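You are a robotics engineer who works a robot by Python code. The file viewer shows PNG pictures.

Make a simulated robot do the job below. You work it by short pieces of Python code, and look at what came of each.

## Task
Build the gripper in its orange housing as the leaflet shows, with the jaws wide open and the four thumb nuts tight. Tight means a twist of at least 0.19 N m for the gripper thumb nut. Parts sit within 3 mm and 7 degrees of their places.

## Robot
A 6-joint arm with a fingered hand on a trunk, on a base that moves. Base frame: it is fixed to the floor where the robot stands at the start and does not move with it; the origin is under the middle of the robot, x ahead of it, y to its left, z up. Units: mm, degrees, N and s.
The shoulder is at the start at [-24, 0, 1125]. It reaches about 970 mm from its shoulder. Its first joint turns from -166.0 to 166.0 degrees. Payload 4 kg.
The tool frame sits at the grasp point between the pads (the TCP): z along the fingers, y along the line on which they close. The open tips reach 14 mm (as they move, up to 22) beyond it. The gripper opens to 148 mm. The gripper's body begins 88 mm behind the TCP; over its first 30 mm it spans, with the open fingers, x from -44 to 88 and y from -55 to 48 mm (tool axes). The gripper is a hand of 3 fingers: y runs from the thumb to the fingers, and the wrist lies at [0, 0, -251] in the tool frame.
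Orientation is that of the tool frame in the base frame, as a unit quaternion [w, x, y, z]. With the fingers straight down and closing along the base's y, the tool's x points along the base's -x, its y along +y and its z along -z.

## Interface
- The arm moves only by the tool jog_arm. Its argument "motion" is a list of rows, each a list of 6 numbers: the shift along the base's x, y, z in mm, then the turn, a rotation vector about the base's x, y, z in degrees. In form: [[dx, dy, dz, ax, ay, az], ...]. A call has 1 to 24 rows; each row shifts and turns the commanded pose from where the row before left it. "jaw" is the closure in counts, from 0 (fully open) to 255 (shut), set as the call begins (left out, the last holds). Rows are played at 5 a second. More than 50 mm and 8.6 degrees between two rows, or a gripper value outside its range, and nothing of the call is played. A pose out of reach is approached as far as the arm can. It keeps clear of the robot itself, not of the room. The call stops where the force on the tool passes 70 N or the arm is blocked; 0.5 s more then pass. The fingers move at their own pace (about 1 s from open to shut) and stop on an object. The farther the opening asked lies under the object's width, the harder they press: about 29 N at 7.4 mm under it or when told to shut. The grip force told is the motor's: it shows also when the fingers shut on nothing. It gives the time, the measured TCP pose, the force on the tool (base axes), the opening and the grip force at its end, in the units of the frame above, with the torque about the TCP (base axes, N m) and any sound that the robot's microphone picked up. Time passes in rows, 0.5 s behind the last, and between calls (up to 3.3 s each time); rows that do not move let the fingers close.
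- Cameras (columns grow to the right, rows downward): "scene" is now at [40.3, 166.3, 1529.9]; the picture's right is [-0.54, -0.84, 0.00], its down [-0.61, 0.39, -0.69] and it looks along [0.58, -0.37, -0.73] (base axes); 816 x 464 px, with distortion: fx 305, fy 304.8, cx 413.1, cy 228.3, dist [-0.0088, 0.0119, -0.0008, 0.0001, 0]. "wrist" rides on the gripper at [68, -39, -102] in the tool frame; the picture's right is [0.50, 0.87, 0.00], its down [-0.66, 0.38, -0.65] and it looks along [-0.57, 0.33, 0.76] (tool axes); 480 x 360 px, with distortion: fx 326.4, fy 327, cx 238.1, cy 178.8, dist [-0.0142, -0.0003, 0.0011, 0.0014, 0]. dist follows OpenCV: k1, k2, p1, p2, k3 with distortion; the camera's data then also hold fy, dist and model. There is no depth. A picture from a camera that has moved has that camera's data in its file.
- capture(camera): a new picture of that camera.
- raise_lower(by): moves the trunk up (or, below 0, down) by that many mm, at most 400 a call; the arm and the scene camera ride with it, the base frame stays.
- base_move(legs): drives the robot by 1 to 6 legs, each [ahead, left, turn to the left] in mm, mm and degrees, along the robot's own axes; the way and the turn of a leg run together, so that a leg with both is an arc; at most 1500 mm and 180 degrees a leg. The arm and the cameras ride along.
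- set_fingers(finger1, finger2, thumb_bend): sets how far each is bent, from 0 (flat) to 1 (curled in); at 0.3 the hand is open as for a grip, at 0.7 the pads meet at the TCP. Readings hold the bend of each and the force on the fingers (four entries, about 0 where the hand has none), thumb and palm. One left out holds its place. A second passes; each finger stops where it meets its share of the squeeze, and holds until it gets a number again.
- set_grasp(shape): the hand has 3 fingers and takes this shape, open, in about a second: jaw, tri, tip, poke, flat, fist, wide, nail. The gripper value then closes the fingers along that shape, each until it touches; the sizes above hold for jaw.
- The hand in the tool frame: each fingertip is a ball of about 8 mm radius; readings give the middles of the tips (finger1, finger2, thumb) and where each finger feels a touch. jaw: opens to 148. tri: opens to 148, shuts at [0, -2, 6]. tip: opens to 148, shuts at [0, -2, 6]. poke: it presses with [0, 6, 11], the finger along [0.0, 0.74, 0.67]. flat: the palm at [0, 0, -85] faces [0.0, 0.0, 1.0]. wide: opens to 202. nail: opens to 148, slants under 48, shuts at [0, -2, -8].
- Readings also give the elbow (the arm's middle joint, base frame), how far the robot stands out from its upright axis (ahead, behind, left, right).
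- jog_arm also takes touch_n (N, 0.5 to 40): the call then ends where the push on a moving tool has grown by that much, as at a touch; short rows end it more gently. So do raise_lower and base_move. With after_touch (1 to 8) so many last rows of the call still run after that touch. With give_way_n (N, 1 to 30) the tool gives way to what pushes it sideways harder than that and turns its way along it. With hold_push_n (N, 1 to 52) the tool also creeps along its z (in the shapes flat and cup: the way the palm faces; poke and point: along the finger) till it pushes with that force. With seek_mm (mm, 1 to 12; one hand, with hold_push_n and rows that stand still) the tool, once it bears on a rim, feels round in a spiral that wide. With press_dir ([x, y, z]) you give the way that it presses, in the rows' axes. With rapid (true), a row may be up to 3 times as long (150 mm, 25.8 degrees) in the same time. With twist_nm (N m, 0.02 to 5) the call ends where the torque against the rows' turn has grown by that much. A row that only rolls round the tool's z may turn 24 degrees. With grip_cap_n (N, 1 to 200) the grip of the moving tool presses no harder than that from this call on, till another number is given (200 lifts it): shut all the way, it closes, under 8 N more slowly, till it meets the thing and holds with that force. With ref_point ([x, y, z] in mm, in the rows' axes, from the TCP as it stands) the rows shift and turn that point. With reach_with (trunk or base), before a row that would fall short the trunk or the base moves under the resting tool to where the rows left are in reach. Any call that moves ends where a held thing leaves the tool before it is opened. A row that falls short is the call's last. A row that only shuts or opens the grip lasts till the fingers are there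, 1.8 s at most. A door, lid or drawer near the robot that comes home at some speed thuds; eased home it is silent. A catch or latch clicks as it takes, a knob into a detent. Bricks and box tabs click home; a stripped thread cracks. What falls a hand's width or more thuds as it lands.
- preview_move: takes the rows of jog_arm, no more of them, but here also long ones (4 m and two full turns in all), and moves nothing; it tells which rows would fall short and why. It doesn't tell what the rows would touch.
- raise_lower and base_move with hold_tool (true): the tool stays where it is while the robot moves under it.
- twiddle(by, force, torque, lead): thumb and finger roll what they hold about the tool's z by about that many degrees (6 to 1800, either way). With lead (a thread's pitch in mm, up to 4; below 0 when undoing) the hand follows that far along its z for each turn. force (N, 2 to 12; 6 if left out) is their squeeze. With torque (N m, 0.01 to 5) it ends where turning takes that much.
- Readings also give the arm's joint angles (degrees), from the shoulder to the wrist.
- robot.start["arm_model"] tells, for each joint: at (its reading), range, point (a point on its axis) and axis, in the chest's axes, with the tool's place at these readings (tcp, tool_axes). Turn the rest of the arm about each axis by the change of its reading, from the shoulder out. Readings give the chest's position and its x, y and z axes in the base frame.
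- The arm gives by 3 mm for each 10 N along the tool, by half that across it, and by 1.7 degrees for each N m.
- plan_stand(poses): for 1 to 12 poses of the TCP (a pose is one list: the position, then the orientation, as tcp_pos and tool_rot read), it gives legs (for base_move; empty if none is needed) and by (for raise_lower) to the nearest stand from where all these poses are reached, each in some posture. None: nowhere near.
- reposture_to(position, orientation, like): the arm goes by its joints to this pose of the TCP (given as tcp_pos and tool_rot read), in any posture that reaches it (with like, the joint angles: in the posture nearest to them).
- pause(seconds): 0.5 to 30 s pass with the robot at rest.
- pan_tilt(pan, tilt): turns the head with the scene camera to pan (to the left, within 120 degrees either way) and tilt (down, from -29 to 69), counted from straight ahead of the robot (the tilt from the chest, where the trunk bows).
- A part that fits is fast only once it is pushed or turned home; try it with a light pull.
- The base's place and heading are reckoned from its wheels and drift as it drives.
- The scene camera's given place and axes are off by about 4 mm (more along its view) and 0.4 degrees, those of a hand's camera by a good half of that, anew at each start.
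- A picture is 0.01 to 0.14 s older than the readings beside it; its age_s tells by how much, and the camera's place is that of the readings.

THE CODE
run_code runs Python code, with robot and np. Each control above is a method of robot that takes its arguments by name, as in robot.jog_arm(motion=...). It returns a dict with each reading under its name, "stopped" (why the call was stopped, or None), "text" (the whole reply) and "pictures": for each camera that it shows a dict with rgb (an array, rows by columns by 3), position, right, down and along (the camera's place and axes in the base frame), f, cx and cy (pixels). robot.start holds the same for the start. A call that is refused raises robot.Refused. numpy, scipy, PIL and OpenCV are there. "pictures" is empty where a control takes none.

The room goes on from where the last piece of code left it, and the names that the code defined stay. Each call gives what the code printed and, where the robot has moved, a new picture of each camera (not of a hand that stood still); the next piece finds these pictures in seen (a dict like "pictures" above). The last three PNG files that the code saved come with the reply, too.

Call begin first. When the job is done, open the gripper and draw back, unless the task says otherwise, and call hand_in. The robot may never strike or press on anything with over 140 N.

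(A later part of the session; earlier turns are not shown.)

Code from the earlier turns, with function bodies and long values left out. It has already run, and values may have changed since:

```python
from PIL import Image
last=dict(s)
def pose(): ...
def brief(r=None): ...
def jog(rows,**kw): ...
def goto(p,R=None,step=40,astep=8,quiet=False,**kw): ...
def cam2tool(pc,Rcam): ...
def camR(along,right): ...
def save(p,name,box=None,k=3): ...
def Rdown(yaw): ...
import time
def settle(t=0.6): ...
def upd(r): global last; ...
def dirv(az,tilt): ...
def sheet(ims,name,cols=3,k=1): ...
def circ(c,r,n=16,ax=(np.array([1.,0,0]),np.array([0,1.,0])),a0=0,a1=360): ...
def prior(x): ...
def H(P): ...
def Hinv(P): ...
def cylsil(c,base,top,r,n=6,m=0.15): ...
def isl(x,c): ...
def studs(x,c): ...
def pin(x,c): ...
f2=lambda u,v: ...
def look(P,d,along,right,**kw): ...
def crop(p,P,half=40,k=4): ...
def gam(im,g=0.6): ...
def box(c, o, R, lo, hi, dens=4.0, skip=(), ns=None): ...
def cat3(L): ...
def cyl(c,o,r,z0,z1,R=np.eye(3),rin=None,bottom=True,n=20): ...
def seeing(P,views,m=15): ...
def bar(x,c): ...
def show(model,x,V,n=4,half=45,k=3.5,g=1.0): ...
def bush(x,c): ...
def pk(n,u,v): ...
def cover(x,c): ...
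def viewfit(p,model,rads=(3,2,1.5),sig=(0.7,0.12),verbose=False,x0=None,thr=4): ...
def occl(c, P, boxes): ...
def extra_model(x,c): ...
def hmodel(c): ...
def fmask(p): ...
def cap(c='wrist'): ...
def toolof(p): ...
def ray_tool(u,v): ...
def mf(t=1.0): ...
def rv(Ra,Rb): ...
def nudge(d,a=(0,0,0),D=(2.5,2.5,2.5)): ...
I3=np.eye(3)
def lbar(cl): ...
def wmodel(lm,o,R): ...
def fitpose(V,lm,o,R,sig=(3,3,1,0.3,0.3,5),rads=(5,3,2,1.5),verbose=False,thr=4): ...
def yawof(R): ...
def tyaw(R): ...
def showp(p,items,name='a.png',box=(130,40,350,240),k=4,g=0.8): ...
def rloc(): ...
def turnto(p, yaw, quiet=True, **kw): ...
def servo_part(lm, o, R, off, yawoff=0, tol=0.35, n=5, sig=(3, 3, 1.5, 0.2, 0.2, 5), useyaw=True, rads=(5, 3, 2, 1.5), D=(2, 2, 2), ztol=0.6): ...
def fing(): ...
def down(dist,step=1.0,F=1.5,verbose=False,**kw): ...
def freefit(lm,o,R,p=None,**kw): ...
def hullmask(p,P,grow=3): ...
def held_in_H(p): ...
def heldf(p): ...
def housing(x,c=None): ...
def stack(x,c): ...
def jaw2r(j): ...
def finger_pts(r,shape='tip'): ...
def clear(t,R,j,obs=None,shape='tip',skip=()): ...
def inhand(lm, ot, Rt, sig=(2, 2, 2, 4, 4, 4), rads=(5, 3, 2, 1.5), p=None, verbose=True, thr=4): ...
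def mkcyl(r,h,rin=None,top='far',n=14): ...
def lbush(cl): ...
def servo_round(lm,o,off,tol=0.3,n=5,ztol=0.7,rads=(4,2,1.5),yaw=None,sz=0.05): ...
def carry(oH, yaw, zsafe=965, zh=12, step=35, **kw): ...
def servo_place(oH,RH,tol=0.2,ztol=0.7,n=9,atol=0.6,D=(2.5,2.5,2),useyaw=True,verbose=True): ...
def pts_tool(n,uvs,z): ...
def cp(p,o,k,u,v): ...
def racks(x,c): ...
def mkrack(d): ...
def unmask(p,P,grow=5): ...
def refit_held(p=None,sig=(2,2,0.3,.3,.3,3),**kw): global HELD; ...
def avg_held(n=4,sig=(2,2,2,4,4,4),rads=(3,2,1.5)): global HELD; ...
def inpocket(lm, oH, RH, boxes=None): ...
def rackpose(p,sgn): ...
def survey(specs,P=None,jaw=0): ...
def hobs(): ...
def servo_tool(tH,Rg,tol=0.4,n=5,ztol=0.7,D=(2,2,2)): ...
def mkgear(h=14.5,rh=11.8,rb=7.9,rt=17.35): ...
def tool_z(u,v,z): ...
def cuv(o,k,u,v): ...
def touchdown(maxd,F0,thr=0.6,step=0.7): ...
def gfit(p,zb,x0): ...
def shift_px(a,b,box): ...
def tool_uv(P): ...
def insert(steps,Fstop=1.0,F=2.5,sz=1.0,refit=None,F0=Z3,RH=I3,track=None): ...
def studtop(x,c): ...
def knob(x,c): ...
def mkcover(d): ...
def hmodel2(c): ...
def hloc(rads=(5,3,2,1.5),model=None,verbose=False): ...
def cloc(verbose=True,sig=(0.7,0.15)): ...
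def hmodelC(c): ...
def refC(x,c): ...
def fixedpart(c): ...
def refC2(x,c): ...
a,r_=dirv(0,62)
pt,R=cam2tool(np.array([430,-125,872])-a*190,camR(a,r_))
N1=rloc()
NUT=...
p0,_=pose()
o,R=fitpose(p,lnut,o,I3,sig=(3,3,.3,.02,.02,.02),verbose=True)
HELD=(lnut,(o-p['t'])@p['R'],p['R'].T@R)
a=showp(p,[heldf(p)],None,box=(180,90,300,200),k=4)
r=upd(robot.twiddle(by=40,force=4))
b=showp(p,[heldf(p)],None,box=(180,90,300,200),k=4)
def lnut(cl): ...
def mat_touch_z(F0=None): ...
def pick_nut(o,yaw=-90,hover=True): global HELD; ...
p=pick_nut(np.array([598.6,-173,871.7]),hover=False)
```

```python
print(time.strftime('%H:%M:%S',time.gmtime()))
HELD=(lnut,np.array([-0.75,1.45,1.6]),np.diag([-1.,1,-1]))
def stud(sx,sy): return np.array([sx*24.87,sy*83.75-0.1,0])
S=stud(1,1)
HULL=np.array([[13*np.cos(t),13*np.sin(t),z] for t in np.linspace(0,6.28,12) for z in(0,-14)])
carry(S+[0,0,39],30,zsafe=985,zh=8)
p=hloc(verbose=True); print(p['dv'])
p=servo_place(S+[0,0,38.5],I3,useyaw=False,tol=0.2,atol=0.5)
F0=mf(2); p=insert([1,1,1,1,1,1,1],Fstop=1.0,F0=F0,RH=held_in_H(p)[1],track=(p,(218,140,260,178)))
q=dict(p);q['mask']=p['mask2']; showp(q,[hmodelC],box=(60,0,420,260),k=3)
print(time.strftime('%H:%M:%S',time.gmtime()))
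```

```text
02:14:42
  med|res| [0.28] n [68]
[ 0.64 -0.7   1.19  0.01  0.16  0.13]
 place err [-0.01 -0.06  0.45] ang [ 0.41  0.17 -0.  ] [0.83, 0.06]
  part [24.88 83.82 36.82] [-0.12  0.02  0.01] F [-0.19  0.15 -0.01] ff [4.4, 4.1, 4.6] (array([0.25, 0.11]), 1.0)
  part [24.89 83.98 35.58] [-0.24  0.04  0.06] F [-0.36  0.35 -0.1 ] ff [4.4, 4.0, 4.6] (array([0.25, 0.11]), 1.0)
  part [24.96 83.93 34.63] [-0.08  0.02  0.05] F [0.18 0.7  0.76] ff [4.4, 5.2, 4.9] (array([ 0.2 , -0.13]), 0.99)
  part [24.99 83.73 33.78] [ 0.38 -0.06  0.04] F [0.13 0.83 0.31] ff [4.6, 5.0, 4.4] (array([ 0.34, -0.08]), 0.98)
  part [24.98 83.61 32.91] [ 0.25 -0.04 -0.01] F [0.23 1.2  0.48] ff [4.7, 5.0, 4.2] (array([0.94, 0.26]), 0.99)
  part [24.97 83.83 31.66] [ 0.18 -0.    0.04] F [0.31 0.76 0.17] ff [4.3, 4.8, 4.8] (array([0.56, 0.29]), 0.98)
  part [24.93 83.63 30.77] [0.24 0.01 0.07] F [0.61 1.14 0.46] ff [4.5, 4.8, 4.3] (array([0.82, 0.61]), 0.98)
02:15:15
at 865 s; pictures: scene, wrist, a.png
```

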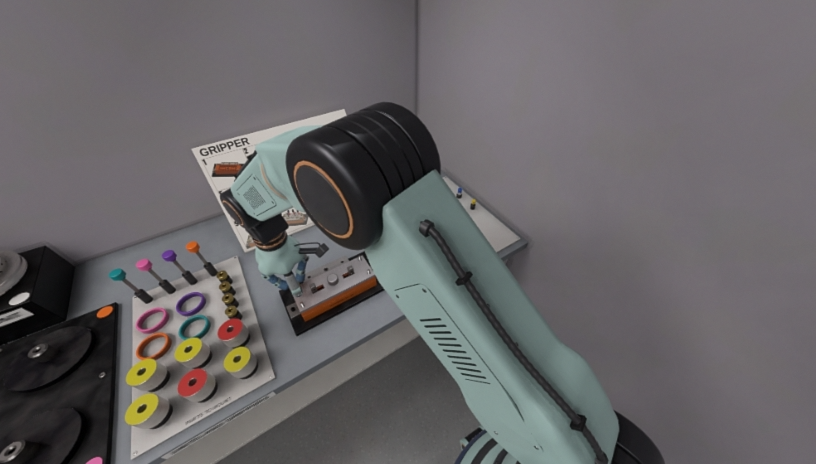

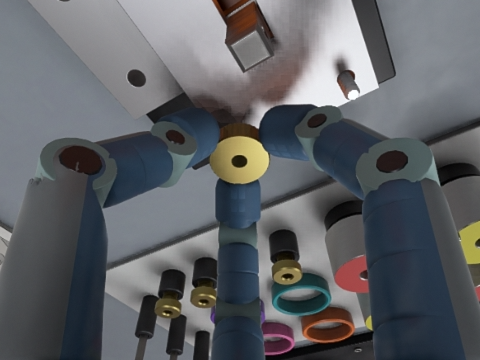

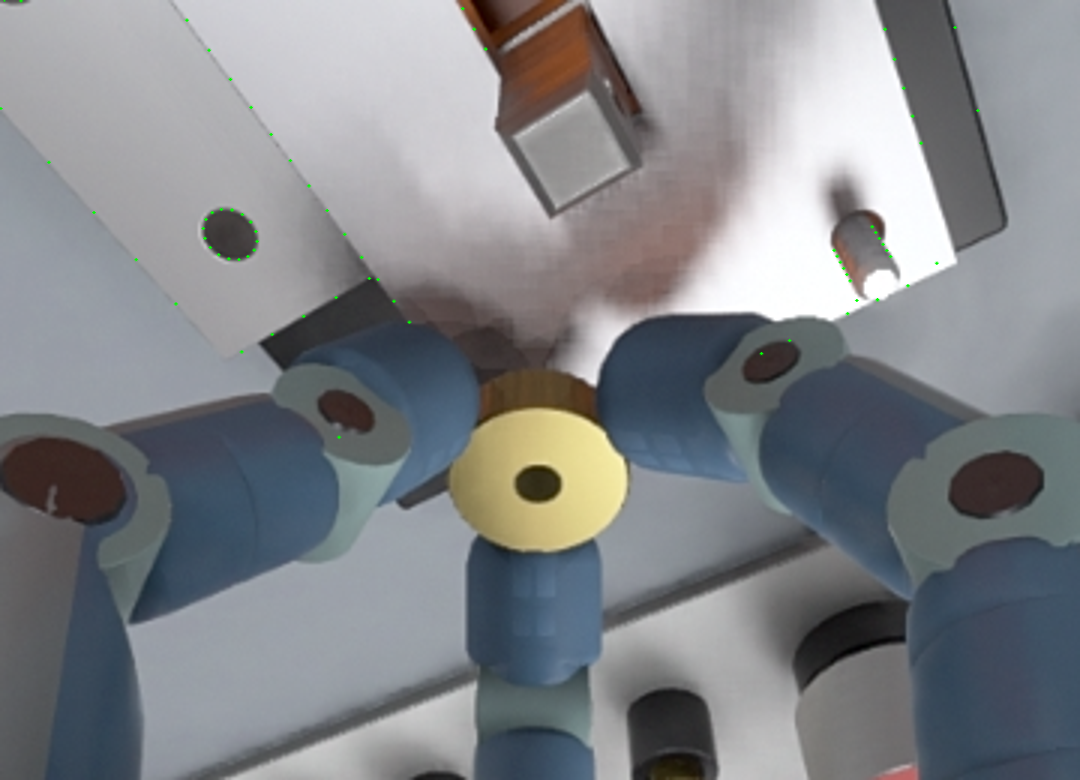

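```python
pn=p
p=insert([1]*9,Fstop=1.5,F0=F0,RH=held_in_H(p)[1],track=(pn,(218,140,260,178)))
```

```text
part [25.05 83.84 29.73] [-0.09  0.   -0.04] F [ 0.37  0.47 -0.07] ff [4.6, 4.5, 4.5] (array([-0.01, -0.07]), 1.0)
  part [25.1  83.79 28.68] [ 0.04 -0.04 -0.04] F [ 0.31  0.18 -0.03] ff [4.7, 4.4, 4.4] (array([ 0.01, -0.14]), 1.0)
  part [25.07 83.75 27.5 ] [-0.03 -0.08 -0.07] F [-0.05  0.45 -0.04] ff [4.5, 4.9, 4.9] (array([0.32, 0.58]), 0.98)
  part [25.18 83.86 27.52] [-0.04 -0.07 -0.09] F [ 0.32  0.32 -0.12] ff [4.8, 4.6, 5.0] (array([0.54, 0.32]), 0.98)
  part [25.44 84.01 25.91] [-0.2  -0.   -0.03] F [ 0.64  0.71 -0.96] ff [4.3, 4.3, 4.5] (array([0.32, 0.58]), 0.98)
  part [25.29 83.56 25.7 ] [-0.17 -0.02 -0.03] F [ 1.48  1.59 -0.19] ff [4.0, 4.7, 4.0] (array([0.53, 1.85]), 0.98)
  >> stopped in row 1: the force on the tool changed by as much as was asked; the commanded pose now lies on the row's line, as far along as the tool got
  part [25.52 84.   25.46] [-0.2  -0.   -0.06] F [0.37 1.04 0.83] ff [4.8, 4.8, 4.5] (array([0.47, 1.13]), 0.98)
at 875 s; pictures: scene, wrist
```

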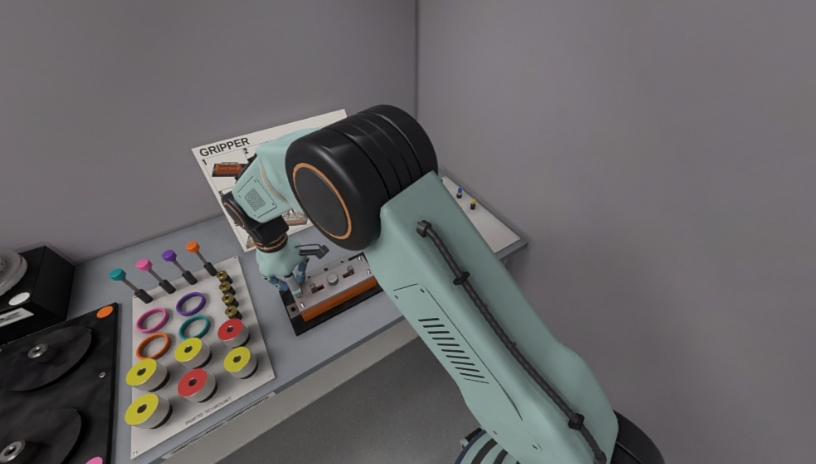

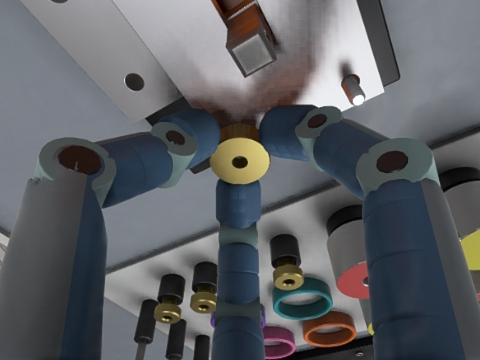

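```python
def mft(t=1.0,n=4):
    F=[];T_=[]
    for i in range(n):
        r=upd(robot.pause(seconds=0.5)); F.append(r['mean force']); T_.append(r['ft_torque'])
    return np.mean(F,0),np.mean(T_,0)
def spin(ang,off,dz=0,step=6,**kw):
    # turn about the vertical through the tool point off (tool axes); ang<0 is clockwise from above
    n=int(np.ceil(abs(ang)/step)); ref=pose()[1]@np.array([off[0],off[1],0.])
    return jog([[0,0,dz/n,0,0,ang/n]]*n,ref_point=[float(v) for v in ref],**kw)
jog([[0,0,-0.7,0,0,0]]); print(mft())
r=spin(-40,HELD[1],-0.1,step=4,twist_nm=0.1); brief(); print(mft()); fing()
p=hloc(); print(held_in_H(p)[0],Hinv(p['t']),tyaw(p['R']))
r=jog([[0]*6]*4,jaw=203); settle(); HELDn=HELD; 
def nutz(p,S,z0):
    o,R=fitpose(p,lnut,H(S+[0,0,z0]),I3,sig=(.05,.05,3,.02,.02,.02),rads=(5,3,2,1.5)); return Hinv(o)[2]
p=hloc(); z=nutz(p,S,26); print('nut top',z)
showp(p,[wmodel(lnut,H(S+[0,0,z]),I3)],box=(180,90,300,200),k=5)
```

```text
(array([1.36, 1.98, 2.41]), array([ 0.04, -0.01,  0.02]))
t 880.2 p [527.6 181.1 931. ] z [0.006, -0.005, -1.0] y [0.173, 0.985, -0.003] F [1.9, 2.2, 2.7] T [0.03, -0.03, 0.04] op 21.4 gf 5.5 stop None
(array([0.68, 0.95, 2.47]), array([ 0.01, -0.02,  0.02]))
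   op 21.4 gf 5.3 ff [4.0, 5.3, 0.0, 0.1, 3.8, 0.0] tips [[15.1, 9.7, 6.0], [-16.4, 9.4, 6.3], [0.7, -16.4, 4.6]] touch [[9.9, 7.1, 5.9], [-11.4, 6.7, 5.9], [0.1, -10.4, 4.4]]
[25.14 83.35 24.55] [24.12 82.06 26.14] -10.21379505153691
nut top 27.047111724719343
at 884 s; pictures: scene, wrist, a.png
```

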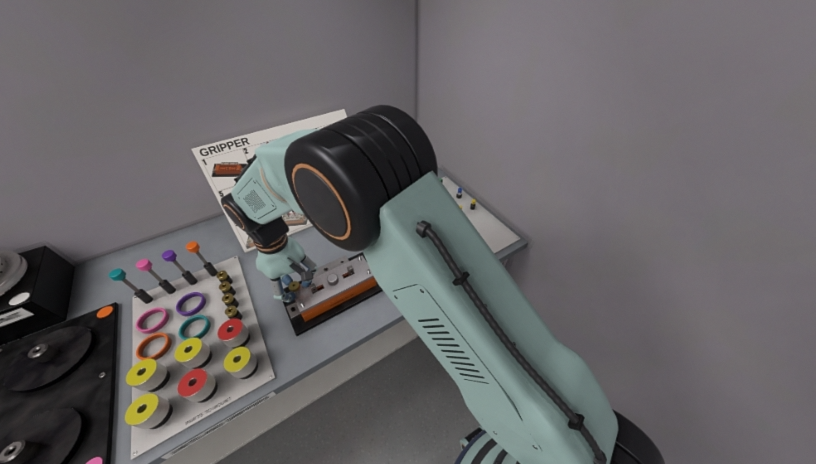

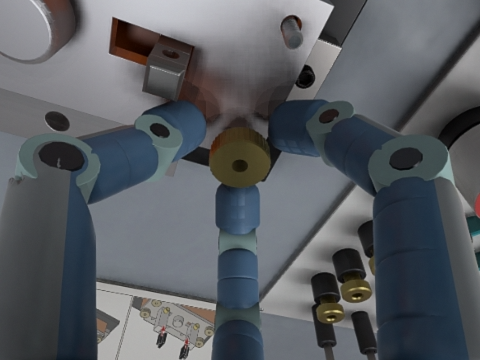

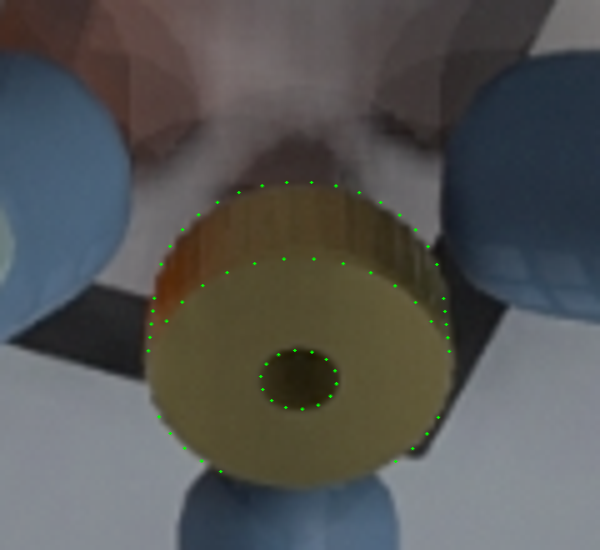

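```python
OFFN=np.array([-0.2,1.1,2.4])
def yaw_now():
    y0=tyaw(pose()[1]); est=-last['joint angles'][6]-last['joint angles'][0]-88.7
    return y0+360*round((est-y0)/360)
def regrip_pose(S,z,psi,tol=0.6):
    global HELD
    spin(psi-yaw_now(),OFFN,step=8); settle()
    for i in range(4):
        HELD=(lnut,OFFN,np.diag([-1.,1,-1])); p=hloc(); HELD=None
        z=nutz(p,S,z); Rg=Rdown(tyaw(p['R'])); d=H(S+[0,0,z])-Rg@OFFN-p['t']; a=rv(Rg,p['R']); a=np.where(abs(a)>0.5,a,0)
        if (np.linalg.norm(d[:2])<tol and abs(d[2])<0.8 and not a.any()) or i==3: break
        nudge(d*(1 if i==0 else 0.7),a,(1.2,1.2,1.5))
    return z,d,p
def stroke(S,z,psi0,ang=76,cap=6,tw=0.1,dz=-0.8):
    z,d,p=regrip_pose(S,z,psi0)
    jog([[0]*6]*5,jaw=255,grip_cap_n=cap); settle(0.8); y0=yaw_now()
    r=spin(-ang,OFFN,dz,step=6,twist_nm=tw); st=r['stopped']; F,T_=mft(n=2)
    print(f'top {z:.2f} d {d} turned {y0-yaw_now():.0f} F {F} Tz {T_[2]:.3f}',st or '')
    jog([[0]*6]*3,jaw=203); jog([[0,0,-dz,0,0,0]])
    return z,bool(st)
jog([[0,0,3,0,0,0]]); z=27.0
for k in range(6):
    z,st=stroke(S,z,66)
    if st: break
```

```text
top 27.21 d [ 0.03  0.05 -0.01] turned 76 F [-0.65 -0.09 -0.16] Tz 0.015 
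top 26.99 d [-0.2  -0.16  0.29] turned 75 F [0.85 0.25 1.98] Tz 0.035 
top 26.90 d [0.41 0.36 0.76] turned 76 F [-0.18  0.7   2.77] Tz 0.030 
top 26.65 d [ 0.14 -0.25 -0.47] turned 76 F [0.47 0.96 0.91] Tz 0.015 
top 26.44 d [ 0.27 -0.43  0.12] turned 76 F [1.2  2.17 0.82] Tz 0.010 
top 26.20 d [0.33 0.21 0.77] turned 76 F [1.25 2.08 0.54] Tz 0.040 
at 954 s; pictures: scene, wrist
```

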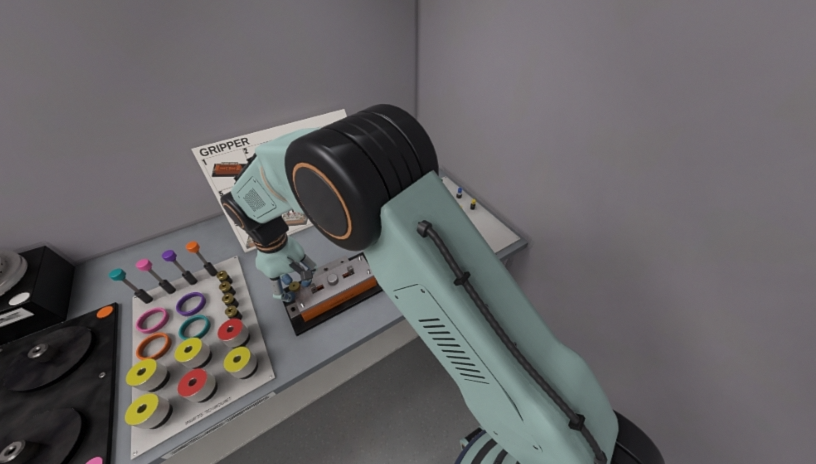

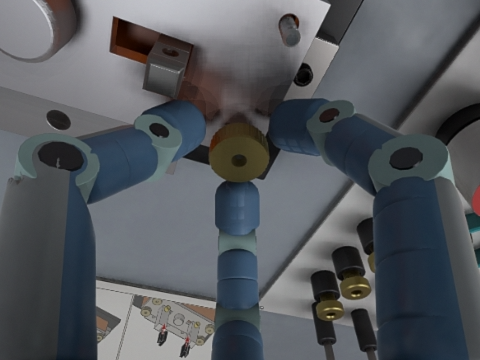

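```python
def stroke(S,z,psi0,ang=76,cap=6,tw=0.1,dz=-0.6,quiet=False):
    z,d,p=regrip_pose(S,z,psi0,tol=0.8)
    jog([[0]*6]*5,jaw=255,grip_cap_n=cap); settle(0.8); y0=yaw_now()
    r=spin(-ang,OFFN,dz,step=6,twist_nm=tw); st=r['stopped']; F,T_=mft(n=2)
    if not quiet or st or T_[2]>0.06: print(f'top {z:.2f} turned {y0-yaw_now():.0f} F {F} Tz {T_[2]:.3f}',st or '')
    else: print(f'{z:.1f}',end=' ')
    jog([[0]*6]*3,jaw=203); jog([[0,0,-dz,0,0,0]])
    return z,bool(st) or T_[2]>0.075
for k in range(24):
    z,st=stroke(S,z,66,quiet=True)
    if st: break
```

```text
26.0 25.8 25.5 25.4 25.2 25.0 24.7 24.6 24.3 24.2 23.9 23.8 23.5   >> stopped in row 13: the torque grew by the amount asked; the commanded pose is now the measured one
top 23.36 turned 71 F [0.63 1.16 0.07] Tz 0.075 stopped in row 13: the torque grew by the amount asked; the commanded pose is now the measured one
at 1131 s; pictures: scene, wrist
```

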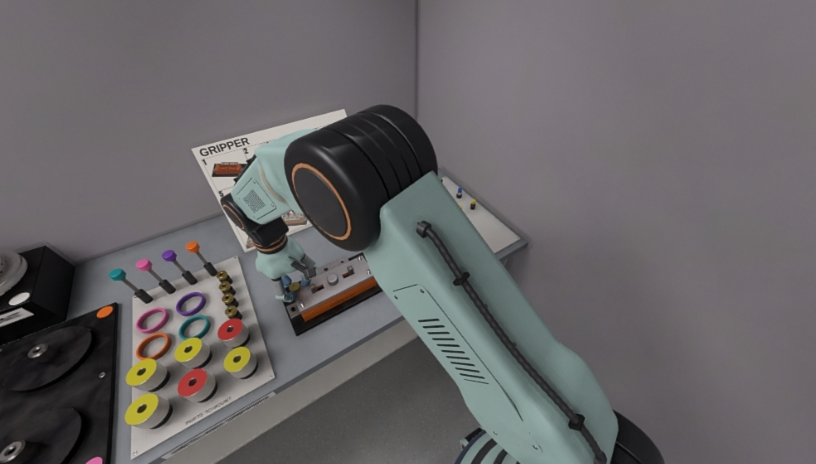

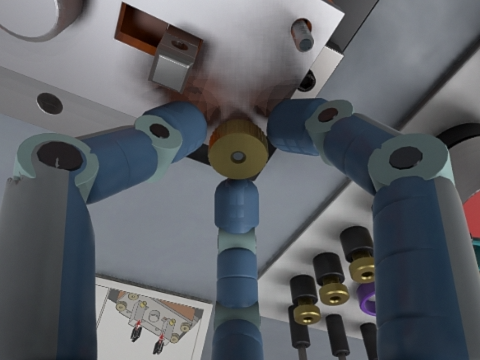

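```python
def tighten(S,z,psi0,goal=0.27,cap=18,maxang=70,step=4):
    z,d,p=regrip_pose(S,z,psi0,tol=0.6); F0,T0=mft(n=6)
    jog([[0]*6]*5,jaw=255,grip_cap_n=cap); settle(3); y0=yaw_now(); F,T_=mft(); print(f'top {z:.2f} gripped F {F-F0} T {T_-T0}',last['finger forces']); log=[]; Tz=0
    while y0-yaw_now()<maxang:
        r=spin(-step,OFFN,0,step=2,twist_nm=0.2); F,T_=mft(n=4); Tz=T_[2]-T0[2]; log.append((round(y0-yaw_now(),1),round(float(Tz),3)))
        if Tz>=goal: break
        if Tz>goal-0.07: step=2
    F,T_=mft(n=8); print(log,'hold',round(float(T_[2]-T0[2]),3),'F',F-F0,last['finger forces'])
    jog([[0]*6]*4,jaw=203); settle()
    return z,Tz
z,Tz=tighten(S,z,60)
```

```text
top 23.35 gripped F [0.19 0.35 0.07] T [ 0.01 -0.01  0.  ] [10.5, 11.8, 0.1, 0.1, 10.9, 0.1]
[(3.7, 0.078), (7.5, 0.096), (11.6, 0.121), (15.4, 0.133), (19.4, 0.126), (23.4, 0.153), (27.4, 0.171), (31.4, 0.148), (35.4, 0.191), (39.5, 0.196), (43.2, 0.188), (47.3, 0.208), (49.3, 0.208), (51.4, 0.223), (53.3, 0.228), (55.2, 0.218), (57.4, 0.233), (59.3, 0.238), (61.3, 0.248), (63.3, 0.261), (65.5, 0.243), (67.9, -0.012), (69.5, 0.088), (71.5, 0.093)] hold 0.092 F [-5.6  -3.27  8.23] [14.8, 0.0, 0.0, 0.0, 18.3, 0.0]
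at 1217 s; pictures: scene, wrist
```

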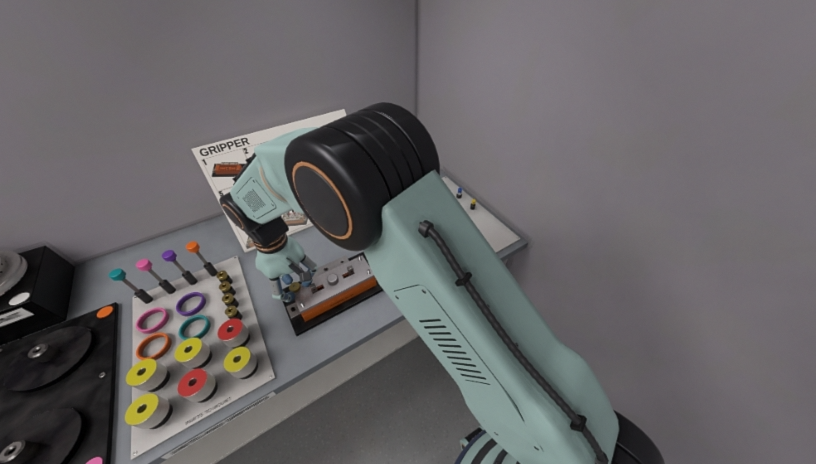

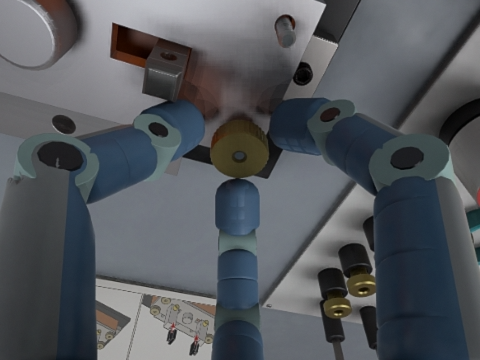

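```python
def tighten(S,z,psi0,goal=0.25,cap=15,maxang=70,step=4,zoff=0.6):
    OFFN[2]=zoff; z,d,p=regrip_pose(S,z,psi0,tol=0.6); OFFN[2]=2.4; F0,T0=mft(n=6)
    jog([[0]*6]*5,jaw=255,grip_cap_n=cap); settle(2.5); y0=yaw_now(); F,T_=mft(); print(f'top {z:.2f} gripped F {F-F0} T {T_-T0}',last['finger forces']); log=[]; Tz=0; best=0
    while y0-yaw_now()<maxang:
        r=spin(-step,OFFN,0,step=2,twist_nm=0.25); F,T_=mft(n=3); Tz=T_[2]-T0[2]; log.append((round(y0-yaw_now()),round(float(Tz),3))); best=max(best,Tz)
        if Tz>=goal or Tz<best-0.08 or min(last['finger forces'][i] for i in(0,1,4))<2: break
    F,T_=mft(n=6); print(log,'hold',round(float(T_[2]-T0[2]),3),'F',F-F0,last['finger forces'])
    jog([[0]*6]*4,jaw=203); settle()
    return z,float(T_[2]-T0[2])
z,Tz=tighten(S,z,55,goal=0.26,step=2)
```

```text
top 23.44 gripped F [ 0.62 -1.29  0.01] T [-0.01 -0.01  0.11] [14.3, 13.9, 0.1, 0.0, 15.7, 0.0]
[(2, 0.095), (4, 0.115), (6, 0.108), (8, 0.095), (10, 0.022)] hold -0.038 F [-1.59  2.59 -0.1 ] [14.5, 12.1, 0.1, 0.0, 15.7, 0.0]
at 1248 s; pictures: scene, wrist
```

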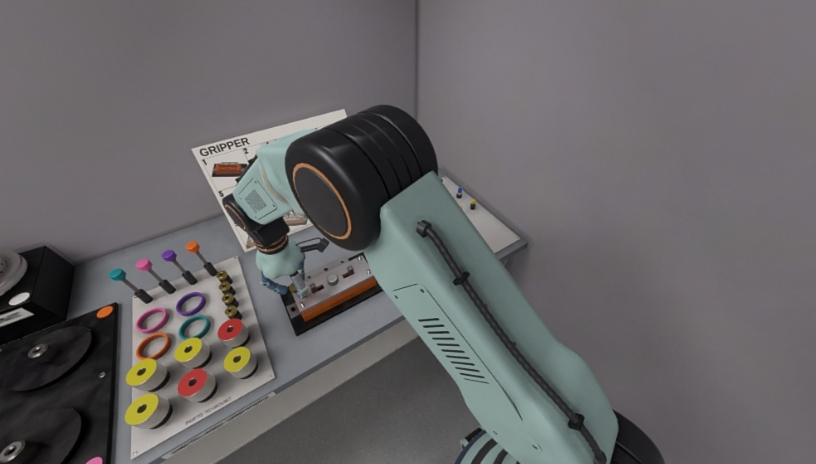

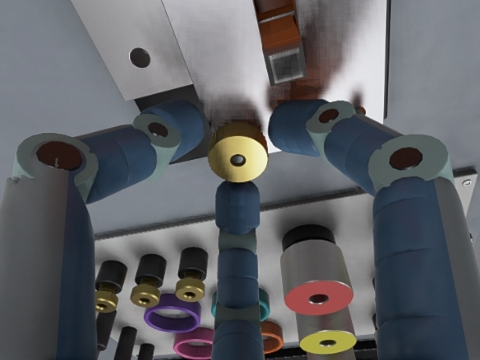

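```python
def tipang(): 
    t=np.array(last['fingertips']); return (np.degrees(np.arctan2(t[:,1],t[:,0]))-[30,150,-90]).round(0),np.hypot(t[:,0],t[:,1]).round(1),t[:,2]
OFFN[2]=1.0; z,d,p=regrip_pose(S,z,55,tol=0.6); OFFN[2]=2.4; F0,T0=mft(n=6); print(z,d)
jog([[0]*6]*5,jaw=255,grip_cap_n=9); settle(2); y0=yaw_now(); ims=[]
for i in range(8):
    if i: r=spin(-3,OFFN,0,step=1.5,twist_nm=0.25)
    F,T_=mft(n=4); p=rloc(); ims.append(gam(p['rgb'][100:200,170:310],0.7))
    print(round(y0-yaw_now()),'Tz %.3f'%(T_[2]-T0[2]),'F',F-F0,[last['finger forces'][i] for i in(0,1,4)],*tipang())
    if T_[2]-T0[2]>0.25: break
sheet(ims,'a.png',4,k=2.5)
```

```text
23.391026922333708 [ 0.34 -0.08 -0.02]
0 Tz 0.054 F [0.08 0.14 0.4 ] [7.7, 8.8, 8.3] [0. 0. 0.] [17.6 18.  17.1] [5.1 5.8 6. ]
3 Tz 0.059 F [ 0.13 -0.85  0.15] [8.7, 9.1, 8.2] [2. 0. 0.] [18.  18.  17.1] [5.2 5.8 6. ]
6 Tz 0.059 F [-0.04 -0.39  0.01] [9.0, 9.2, 7.7] [-3.  0.  0.] [18.6 18.  17.1] [5.  5.8 6. ]
9 Tz 0.049 F [ 0.2  -0.53  0.25] [8.5, 9.2, 7.2] [-3.  0.  0.] [18.6 18.  17.1] [5.  5.8 6. ]
12 Tz 0.029 F [0.29 0.69 0.16] [6.1, 5.7, 5.4] [ 4. -4.  1.] [17.8 17.3 16.7] [5.8 5.7 6.3]
15 Tz 0.037 F [0.77 2.08 0.01] [7.0, 8.0, 8.2] [ 2. -4.  1.] [17.7 17.3 16.7] [5.5 5.7 6.3]
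18 Tz 0.077 F [1.43 2.08 0.02] [7.1, 8.3, 8.6] [-1. -2.  1.] [17.2 17.6 16.7] [5.1 6.  6.3]
21 Tz 0.094 F [0.66 0.65 0.23] [7.5, 7.7, 8.6] [-4. -2.  1.] [17.  17.6 16.7] [5.5 6.  6.3]
at 1277 s; pictures: scene, wrist, a.png
```

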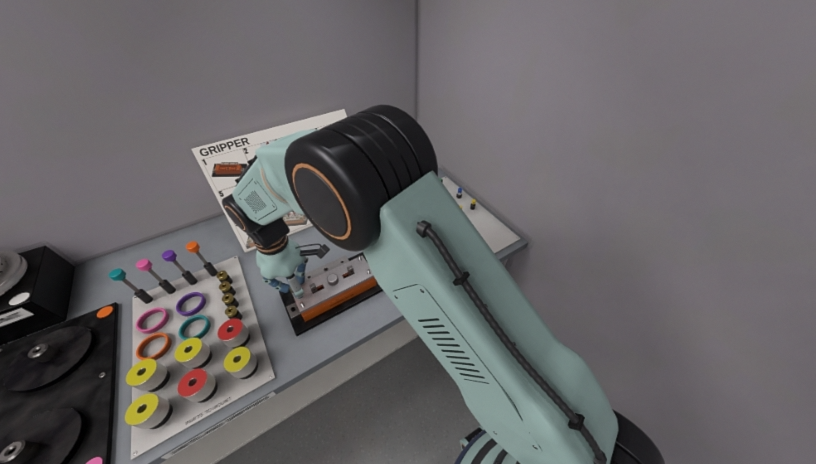

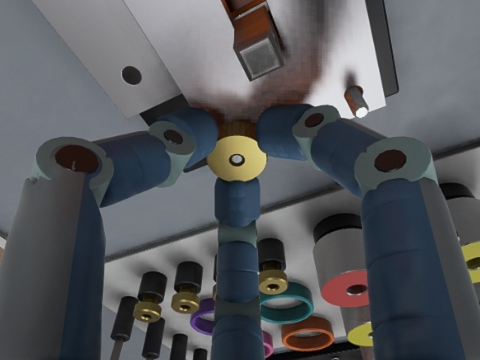

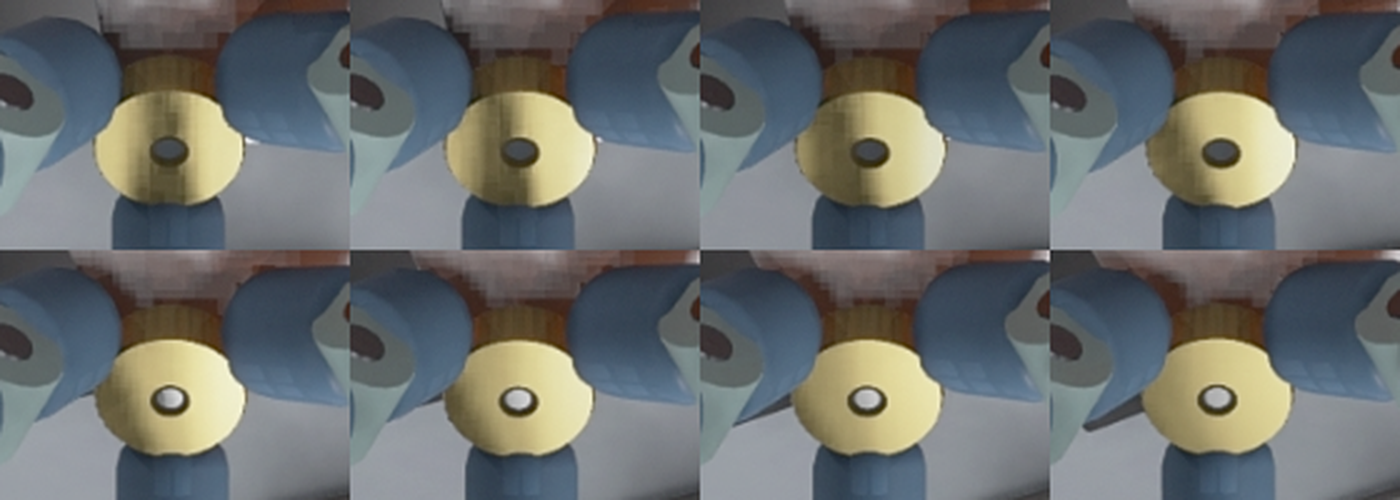

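```python
rows=[np.array(Image.fromarray(i[20:42,46:92]).resize((46*14,22*4),Image.BICUBIC)) for i in ims]
im=np.vstack(rows).astype(float); im=np.clip((im-40)*2.2,0,255).astype(np.uint8)
Image.fromarray(im).save('a.png')
for i in range(3):
    r=robot.pause(seconds=1); print(r['ft_torque'],r['mean force'],r['finger forces'],r.get('touch'),[k for k in r if k not in last])
```

```text
[-0.01, -0.02, 0.09] [0.46, 0.42, 0.15] [7.5, 7.8, 0.1, 0.0, 8.7, 0.0] [[11.4, 6.1, 4.3], [-11.2, 5.5, 5.7], [-0.2, -12.0, 5.5]] []
[-0.01, 0.01, 0.1] [0.25, 0.9, -0.05] [7.5, 8.4, 0.0, 0.0, 8.6, 0.1] [[11.3, 6.0, 5.1], [-11.5, 5.4, 6.5], [-0.9, -12.0, 6.0]] []
[-0.02, -0.03, 0.11] [0.44, 0.7, 0.41] [7.6, 8.2, 0.0, 0.0, 8.5, 0.0] [[10.7, 6.6, 5.0], [-10.9, 5.1, 5.4], [-0.2, -12.0, 6.1]] []
at 1280 s; pictures: scene, wrist, a.png
```

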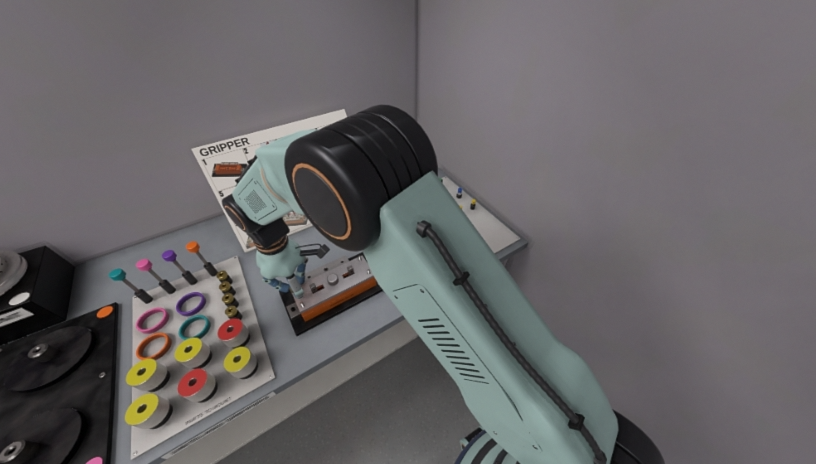

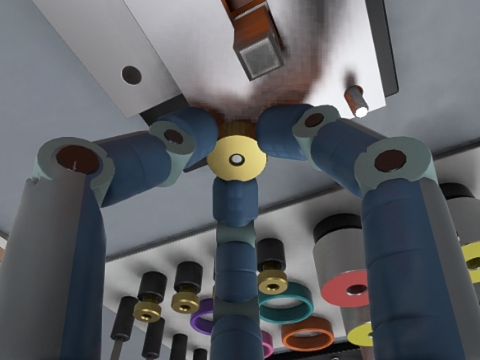

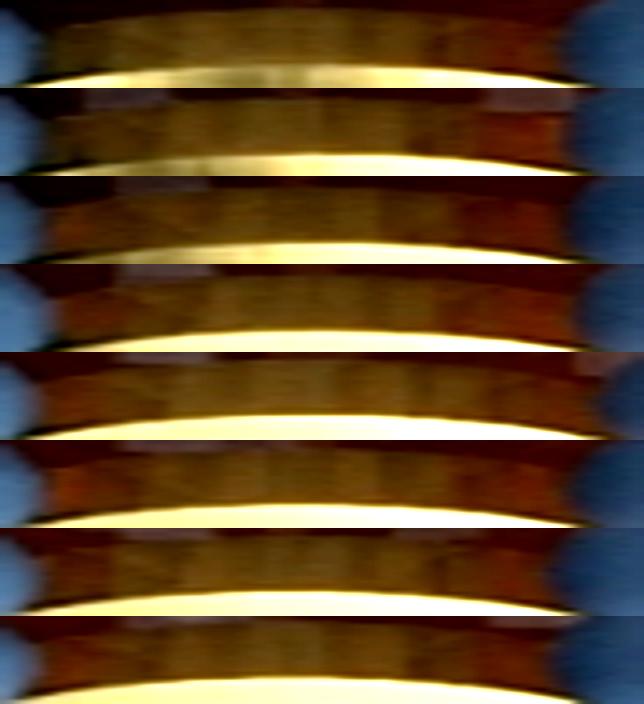

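```python
jog([[0]*6]*4,jaw=203); settle()
OFFN[2]=0.3; z,d,p=regrip_pose(S,z,58,tol=0.5); OFFN[2]=2.4; F0,T0=mft(n=6); print(z,d)
jog([[0]*6]*5,jaw=255,grip_cap_n=22); settle(4); y0=yaw_now(); ims=[]
for i in range(6):
    if i: r=spin(-9,OFFN,0,step=4.5,twist_nm=0.2); print('   at end of move',r['ft_torque'])
    F,T_=mft(n=4); p=rloc(); ims.append(gam(p['rgb'][100:200,170:310],0.7))
    print(round(y0-yaw_now()),'Tz %.3f'%(T_[2]-T0[2]),'F',F-F0,[last['finger forces'][i] for i in(0,1,4)],*tipang())
    if T_[2]-T0[2]>0.25: break
jog([[0]*6]*4,jaw=203); settle()
sheet(ims,'a.png',3,k=3)
```

```text
23.359142840422237 [-0.44 -0.07 -0.56]
0 Tz 0.118 F [ 1.11 -0.31 -0.11] [18.8, 20.4, 21.0] [-3.  0.  1.] [16.9 17.1 17.2] [5.3 6.5 5.2]
   at end of move [0.0, -0.03, 0.16]
9 Tz 0.051 F [ 1.47 -8.98  0.11] [16.4, 19.4, 25.2] [  -4. -277.    3.] [13.6 13.6 11.2] [ 4.6 -0.9  1. ]
   at end of move [-0.06, -0.05, 0.08]
18 Tz 0.071 F [  2.07 -17.18  -0.17] [18.3, 0.0, 25.4] [ -10. -277.    3.] [14.2 13.6 11.2] [ 4.2 -0.9  1. ]
   at end of move [-0.04, -0.06, -0.02]
27 Tz -0.089 F [  0.67 -22.65   2.94] [0.1, 0.0, 37.8] [ -69. -279.    3.] [ 7.2 10.7  8.1] [ 0.4 -0.3  3.1]
   at end of move [-0.13, -0.01, -0.1]
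36 Tz -0.047 F [  0.81 -20.54   8.34] [8.4, 12.4, 12.7] [ -62. -279.   -1.] [ 9.1 11.   8.2] [0.4 1.1 3.9]
   at end of move [-0.14, -0.03, 0.0]
45 Tz 0.003 F [  2.21 -19.72   8.74] [9.2, 10.7, 10.8] [ -68. -279.    2.] [10.1 11.   9.3] [1.1 1.1 3.8]
at 1313 s; pictures: scene, wrist, a.png
```

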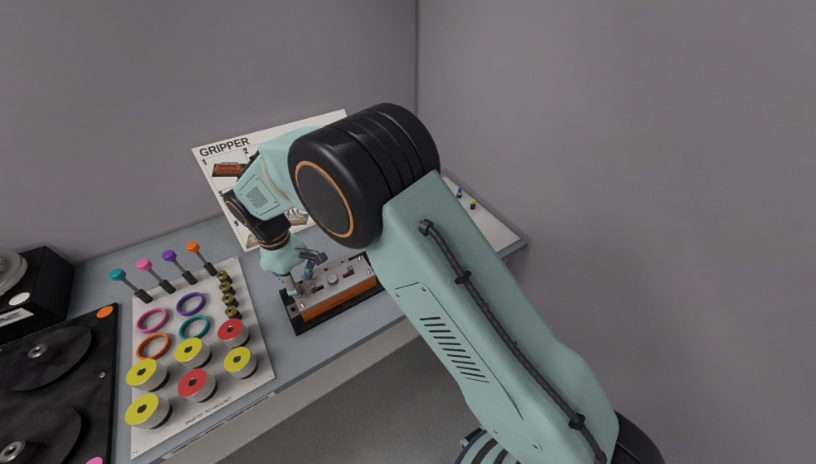

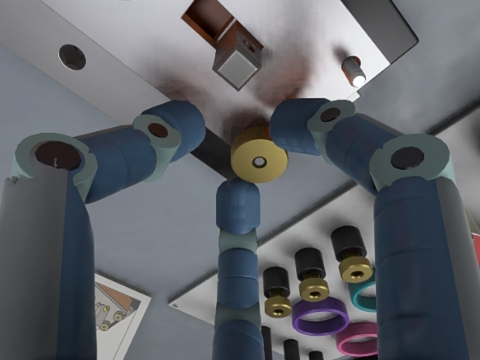

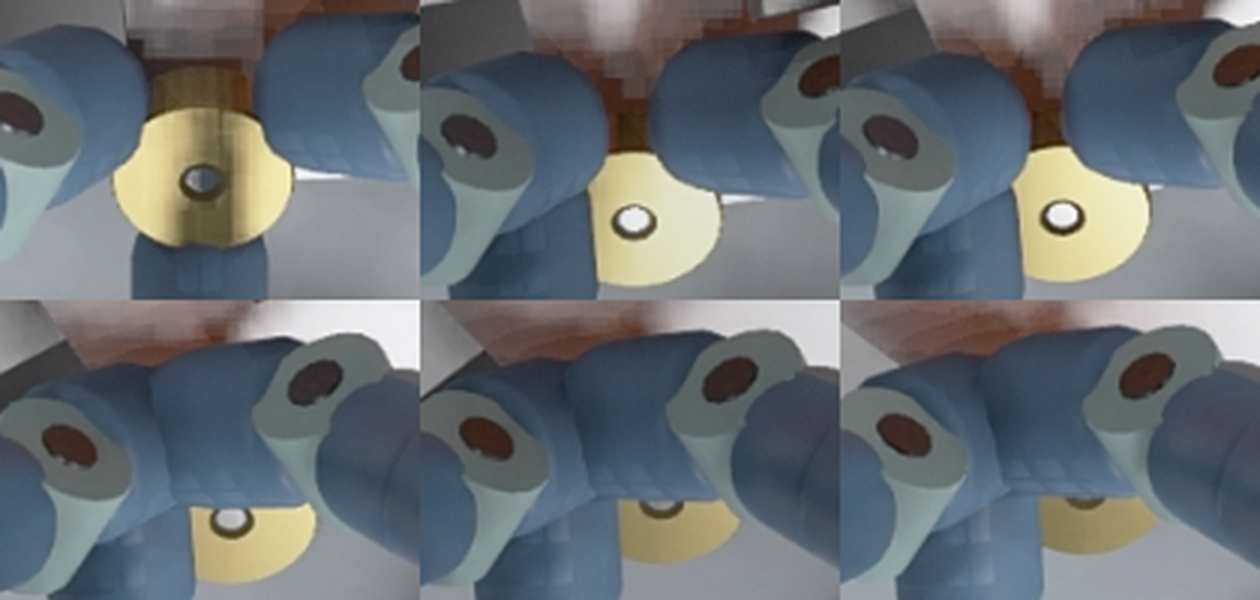

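```python
print([k for k in last])
jog([[0]*6]*3,jaw=190); settle(); print(mf(),tipang())
OFFN[2]=0.3; z,d,p=regrip_pose(S,z,40,tol=0.5); OFFN[2]=2.4; F0,T0=mft(n=4); print(z,d)
jog([[0]*6]*5,jaw=255,grip_cap_n=5); settle(2)
for i in range(7):
    if i: jog([[0,0,0.8,0,0,0]])
    F,T_=mft(n=3); p=hloc(); print(Hinv(p['t']),'F',F-F0,'Tz %.3f'%(T_[2]-T0[2]),[last['finger forces'][i] for i in(0,1,4)],*tipang())
    if abs(F[2])>12: break
jog([[0]*6]*4,jaw=200); settle()
```

```text
['stopped', 'text', 'time', 'tcp_pos', 'tool_rot', 'contact_force', 'ft_torque', 'opening', 'grip_force', 'shape', 'bend', 'finger forces', 'fingertips', 'joint angles', 'elbow', 'trunk travel left (down, up)', 'robot x, y, heading', 'stands out', 'chest position', 'chest axes', 'head pan, tilt', 'pictures', 'arm_model', "joints allow a turn about the tool's z of", 'mean force', 'out of reach, approached as far as the arm can', 'touch', 'stopped in row 8', 'fingers rolled', 'strokes', 'stopped in row 1', 'stopped in row 13']
[-0.09  0.2  -0.15] (array([1., 1., 0.]), array([27.5, 27.7, 26.9]), array([5.7, 5.9, 5.5]))
23.184965571397015 [-0.34  0.36  0.19]
[25.45 82.72 23.17] F [-1.06  0.34 -0.2 ] Tz -0.014 [4.1, 3.1, 2.4] [-0. -1. -1.] [18.3 19.8 17.4] [5.5 4.3 4.2]
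[25.41 82.66 23.5 ] F [-0.82  0.05 -0.13] Tz -0.018 [3.8, 3.0, 2.4] [-0. -1. -1.] [18.3 19.8 17.4] [5.5 4.3 4.2]
[25.34 82.87 24.06] F [-0.77 -0.14 -1.81] Tz -0.011 [3.7, 2.6, 2.3] [-0. -1. -1.] [18.3 19.8 17.4] [5.5 4.3 4.2]
[25.34 82.8  25.43] F [-0.95  0.09 -0.72] Tz -0.011 [3.6, 3.0, 2.3] [-0.  2.  1.] [18.5 19.1 18.2] [7.5 5.8 6. ]
[25.22 83.04 25.9 ] F [-1.21 -0.12 -4.07] Tz -0.004 [4.1, 3.3, 3.3] [-1.  3.  0.] [19.  19.4 17.3] [6.1 6.3 6.6]
[25.23 82.98 25.92] F [-1.15 -0.13 -4.16] Tz 0.003 [4.1, 3.3, 3.4] [-1.  3.  0.] [19.  19.4 17.3] [6.1 6.3 6.6]
[25.37 82.81 26.62] F [-1.72  0.15 -5.1 ] Tz -0.034 [4.6, 3.5, 3.1] [-1.  3.  0.] [18.  19.4 17.3] [6.9 6.3 6.6]
at 1341 s; pictures: scene, wrist
```

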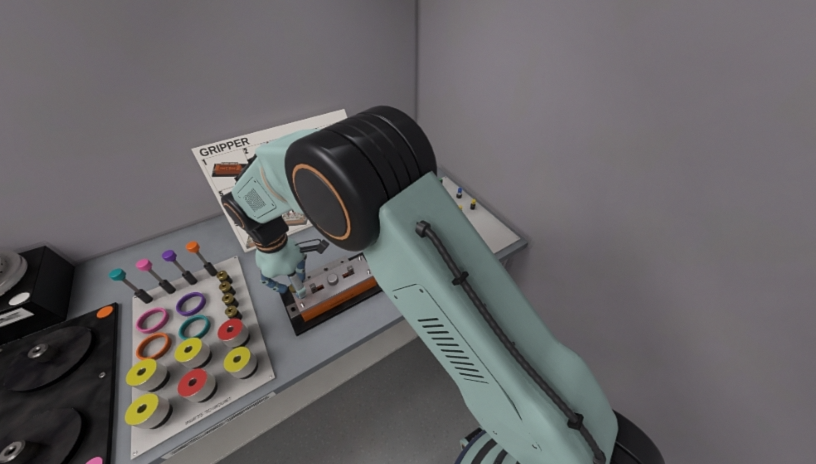

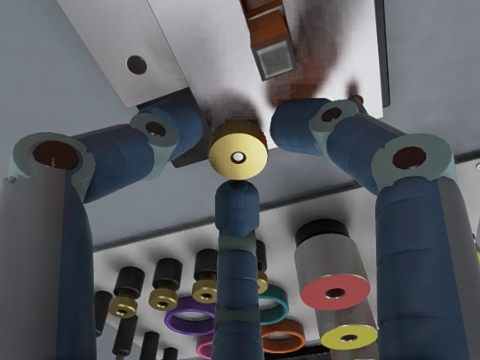

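```python
OFFN[2]=1.5; z,d,p=regrip_pose(S,z,62,tol=0.5); OFFN[2]=2.4; F0,T0=mft(n=6); print(z,d)
jog([[0]*6]*5,jaw=255,grip_cap_n=7); settle(4); y0=yaw_now(); ims=[]
def safe():
    a=tipang()[0]; return abs(a).max()<14 and np.linalg.norm(last['mean force'])<7
for i in range(15):
    e=0
    if i: r=spin(-5 if i<13 else 5,OFFN,0,step=5); e=r['ft_torque'][2]
    F,T_=mft(n=3); p=rloc(); ims.append(gam(p['rgb'][100:200,170:310],0.7))
    print(round(y0-yaw_now()),'end',e,'Tz %.3f'%(T_[2]-T0[2]),'F',F-F0,[last['finger forces'][i] for i in(0,1,4)],tipang()[0])
    if not safe(): break
jog([[0]*6]*4,jaw=200); settle()
rows=[np.array(Image.fromarray(i[20:42,46:92]).resize((46*14,22*3),Image.BICUBIC)) for i in ims]
Image.fromarray(np.clip((np.vstack(rows).astype(float)-40)*2.2,0,255).astype(np.uint8)).save('a.png')
```

```text
23.270567757917206 [-0.12 -0.47 -0.11]
0 end 0 Tz 0.000 F [ 0.53 -0.08 -0.36] [5.9, 6.1, 6.5] [ 1. -0. -0.]
5 end 0.06 Tz 0.077 F [ 0.28 -0.02 -0.13] [6.4, 6.0, 6.4] [ 2. -2. -0.]
10 end 0.16 Tz 0.117 F [ 2.15 -1.53 -0.1 ] [8.2, 5.5, 6.4] [-4.  8. -0.]
15 end 0.07 Tz 0.050 F [ 2.52 -2.63 -0.05] [7.8, 6.5, 4.9] [-4.  2. -0.]
20 end 0.05 Tz 0.007 F [ 1.56 -1.63  0.04] [6.6, 5.8, 5.8] [ 4.  1. -0.]
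25 end 0.02 Tz 0.010 F [ 0.49 -0.04  0.17] [6.8, 5.6, 5.2] [ 4. -6. -0.]
30 end 0.06 Tz 0.070 F [ 0.14 -0.2  -0.14] [6.6, 6.0, 6.5] [-2. -0. -0.]
35 end 0.16 Tz 0.133 F [-0.31 -0.08 -0.37] [6.5, 6.7, 6.9] [-0.  1. -0.]
40 end 0.1 Tz 0.063 F [ 1.52 -3.    0.33] [8.3, 6.3, 5.0] [-2.  8.  1.]
45 end 0.05 Tz 0.023 F [ 1.38 -2.88 -0.19] [7.6, 6.9, 3.1] [-5.  3.  1.]
50 end 0.05 Tz 0.007 F [ 0.48 -3.67 -0.15] [7.8, 6.9, 3.4] [-5.  1.  0.]
55 end 0.04 Tz -0.003 F [ 0.94 -1.22 -0.29] [7.0, 5.7, 4.3] [ 5.  1. -1.]
60 end 0.03 Tz 0.013 F [ 0.77 -0.96  0.29] [6.8, 5.1, 5.2] [ 0. -6. -1.]
55 end -0.02 Tz -0.020 F [ 0.03 -0.31 -0.06] [6.8, 5.8, 5.3] [ 5.  2. -1.]
50 end -0.04 Tz -0.113 F [ 0.02 -0.12 -0.03] [7.0, 5.9, 5.6] [ 5.  2. -1.]
at 1387 s; pictures: scene, wrist, a.png
```

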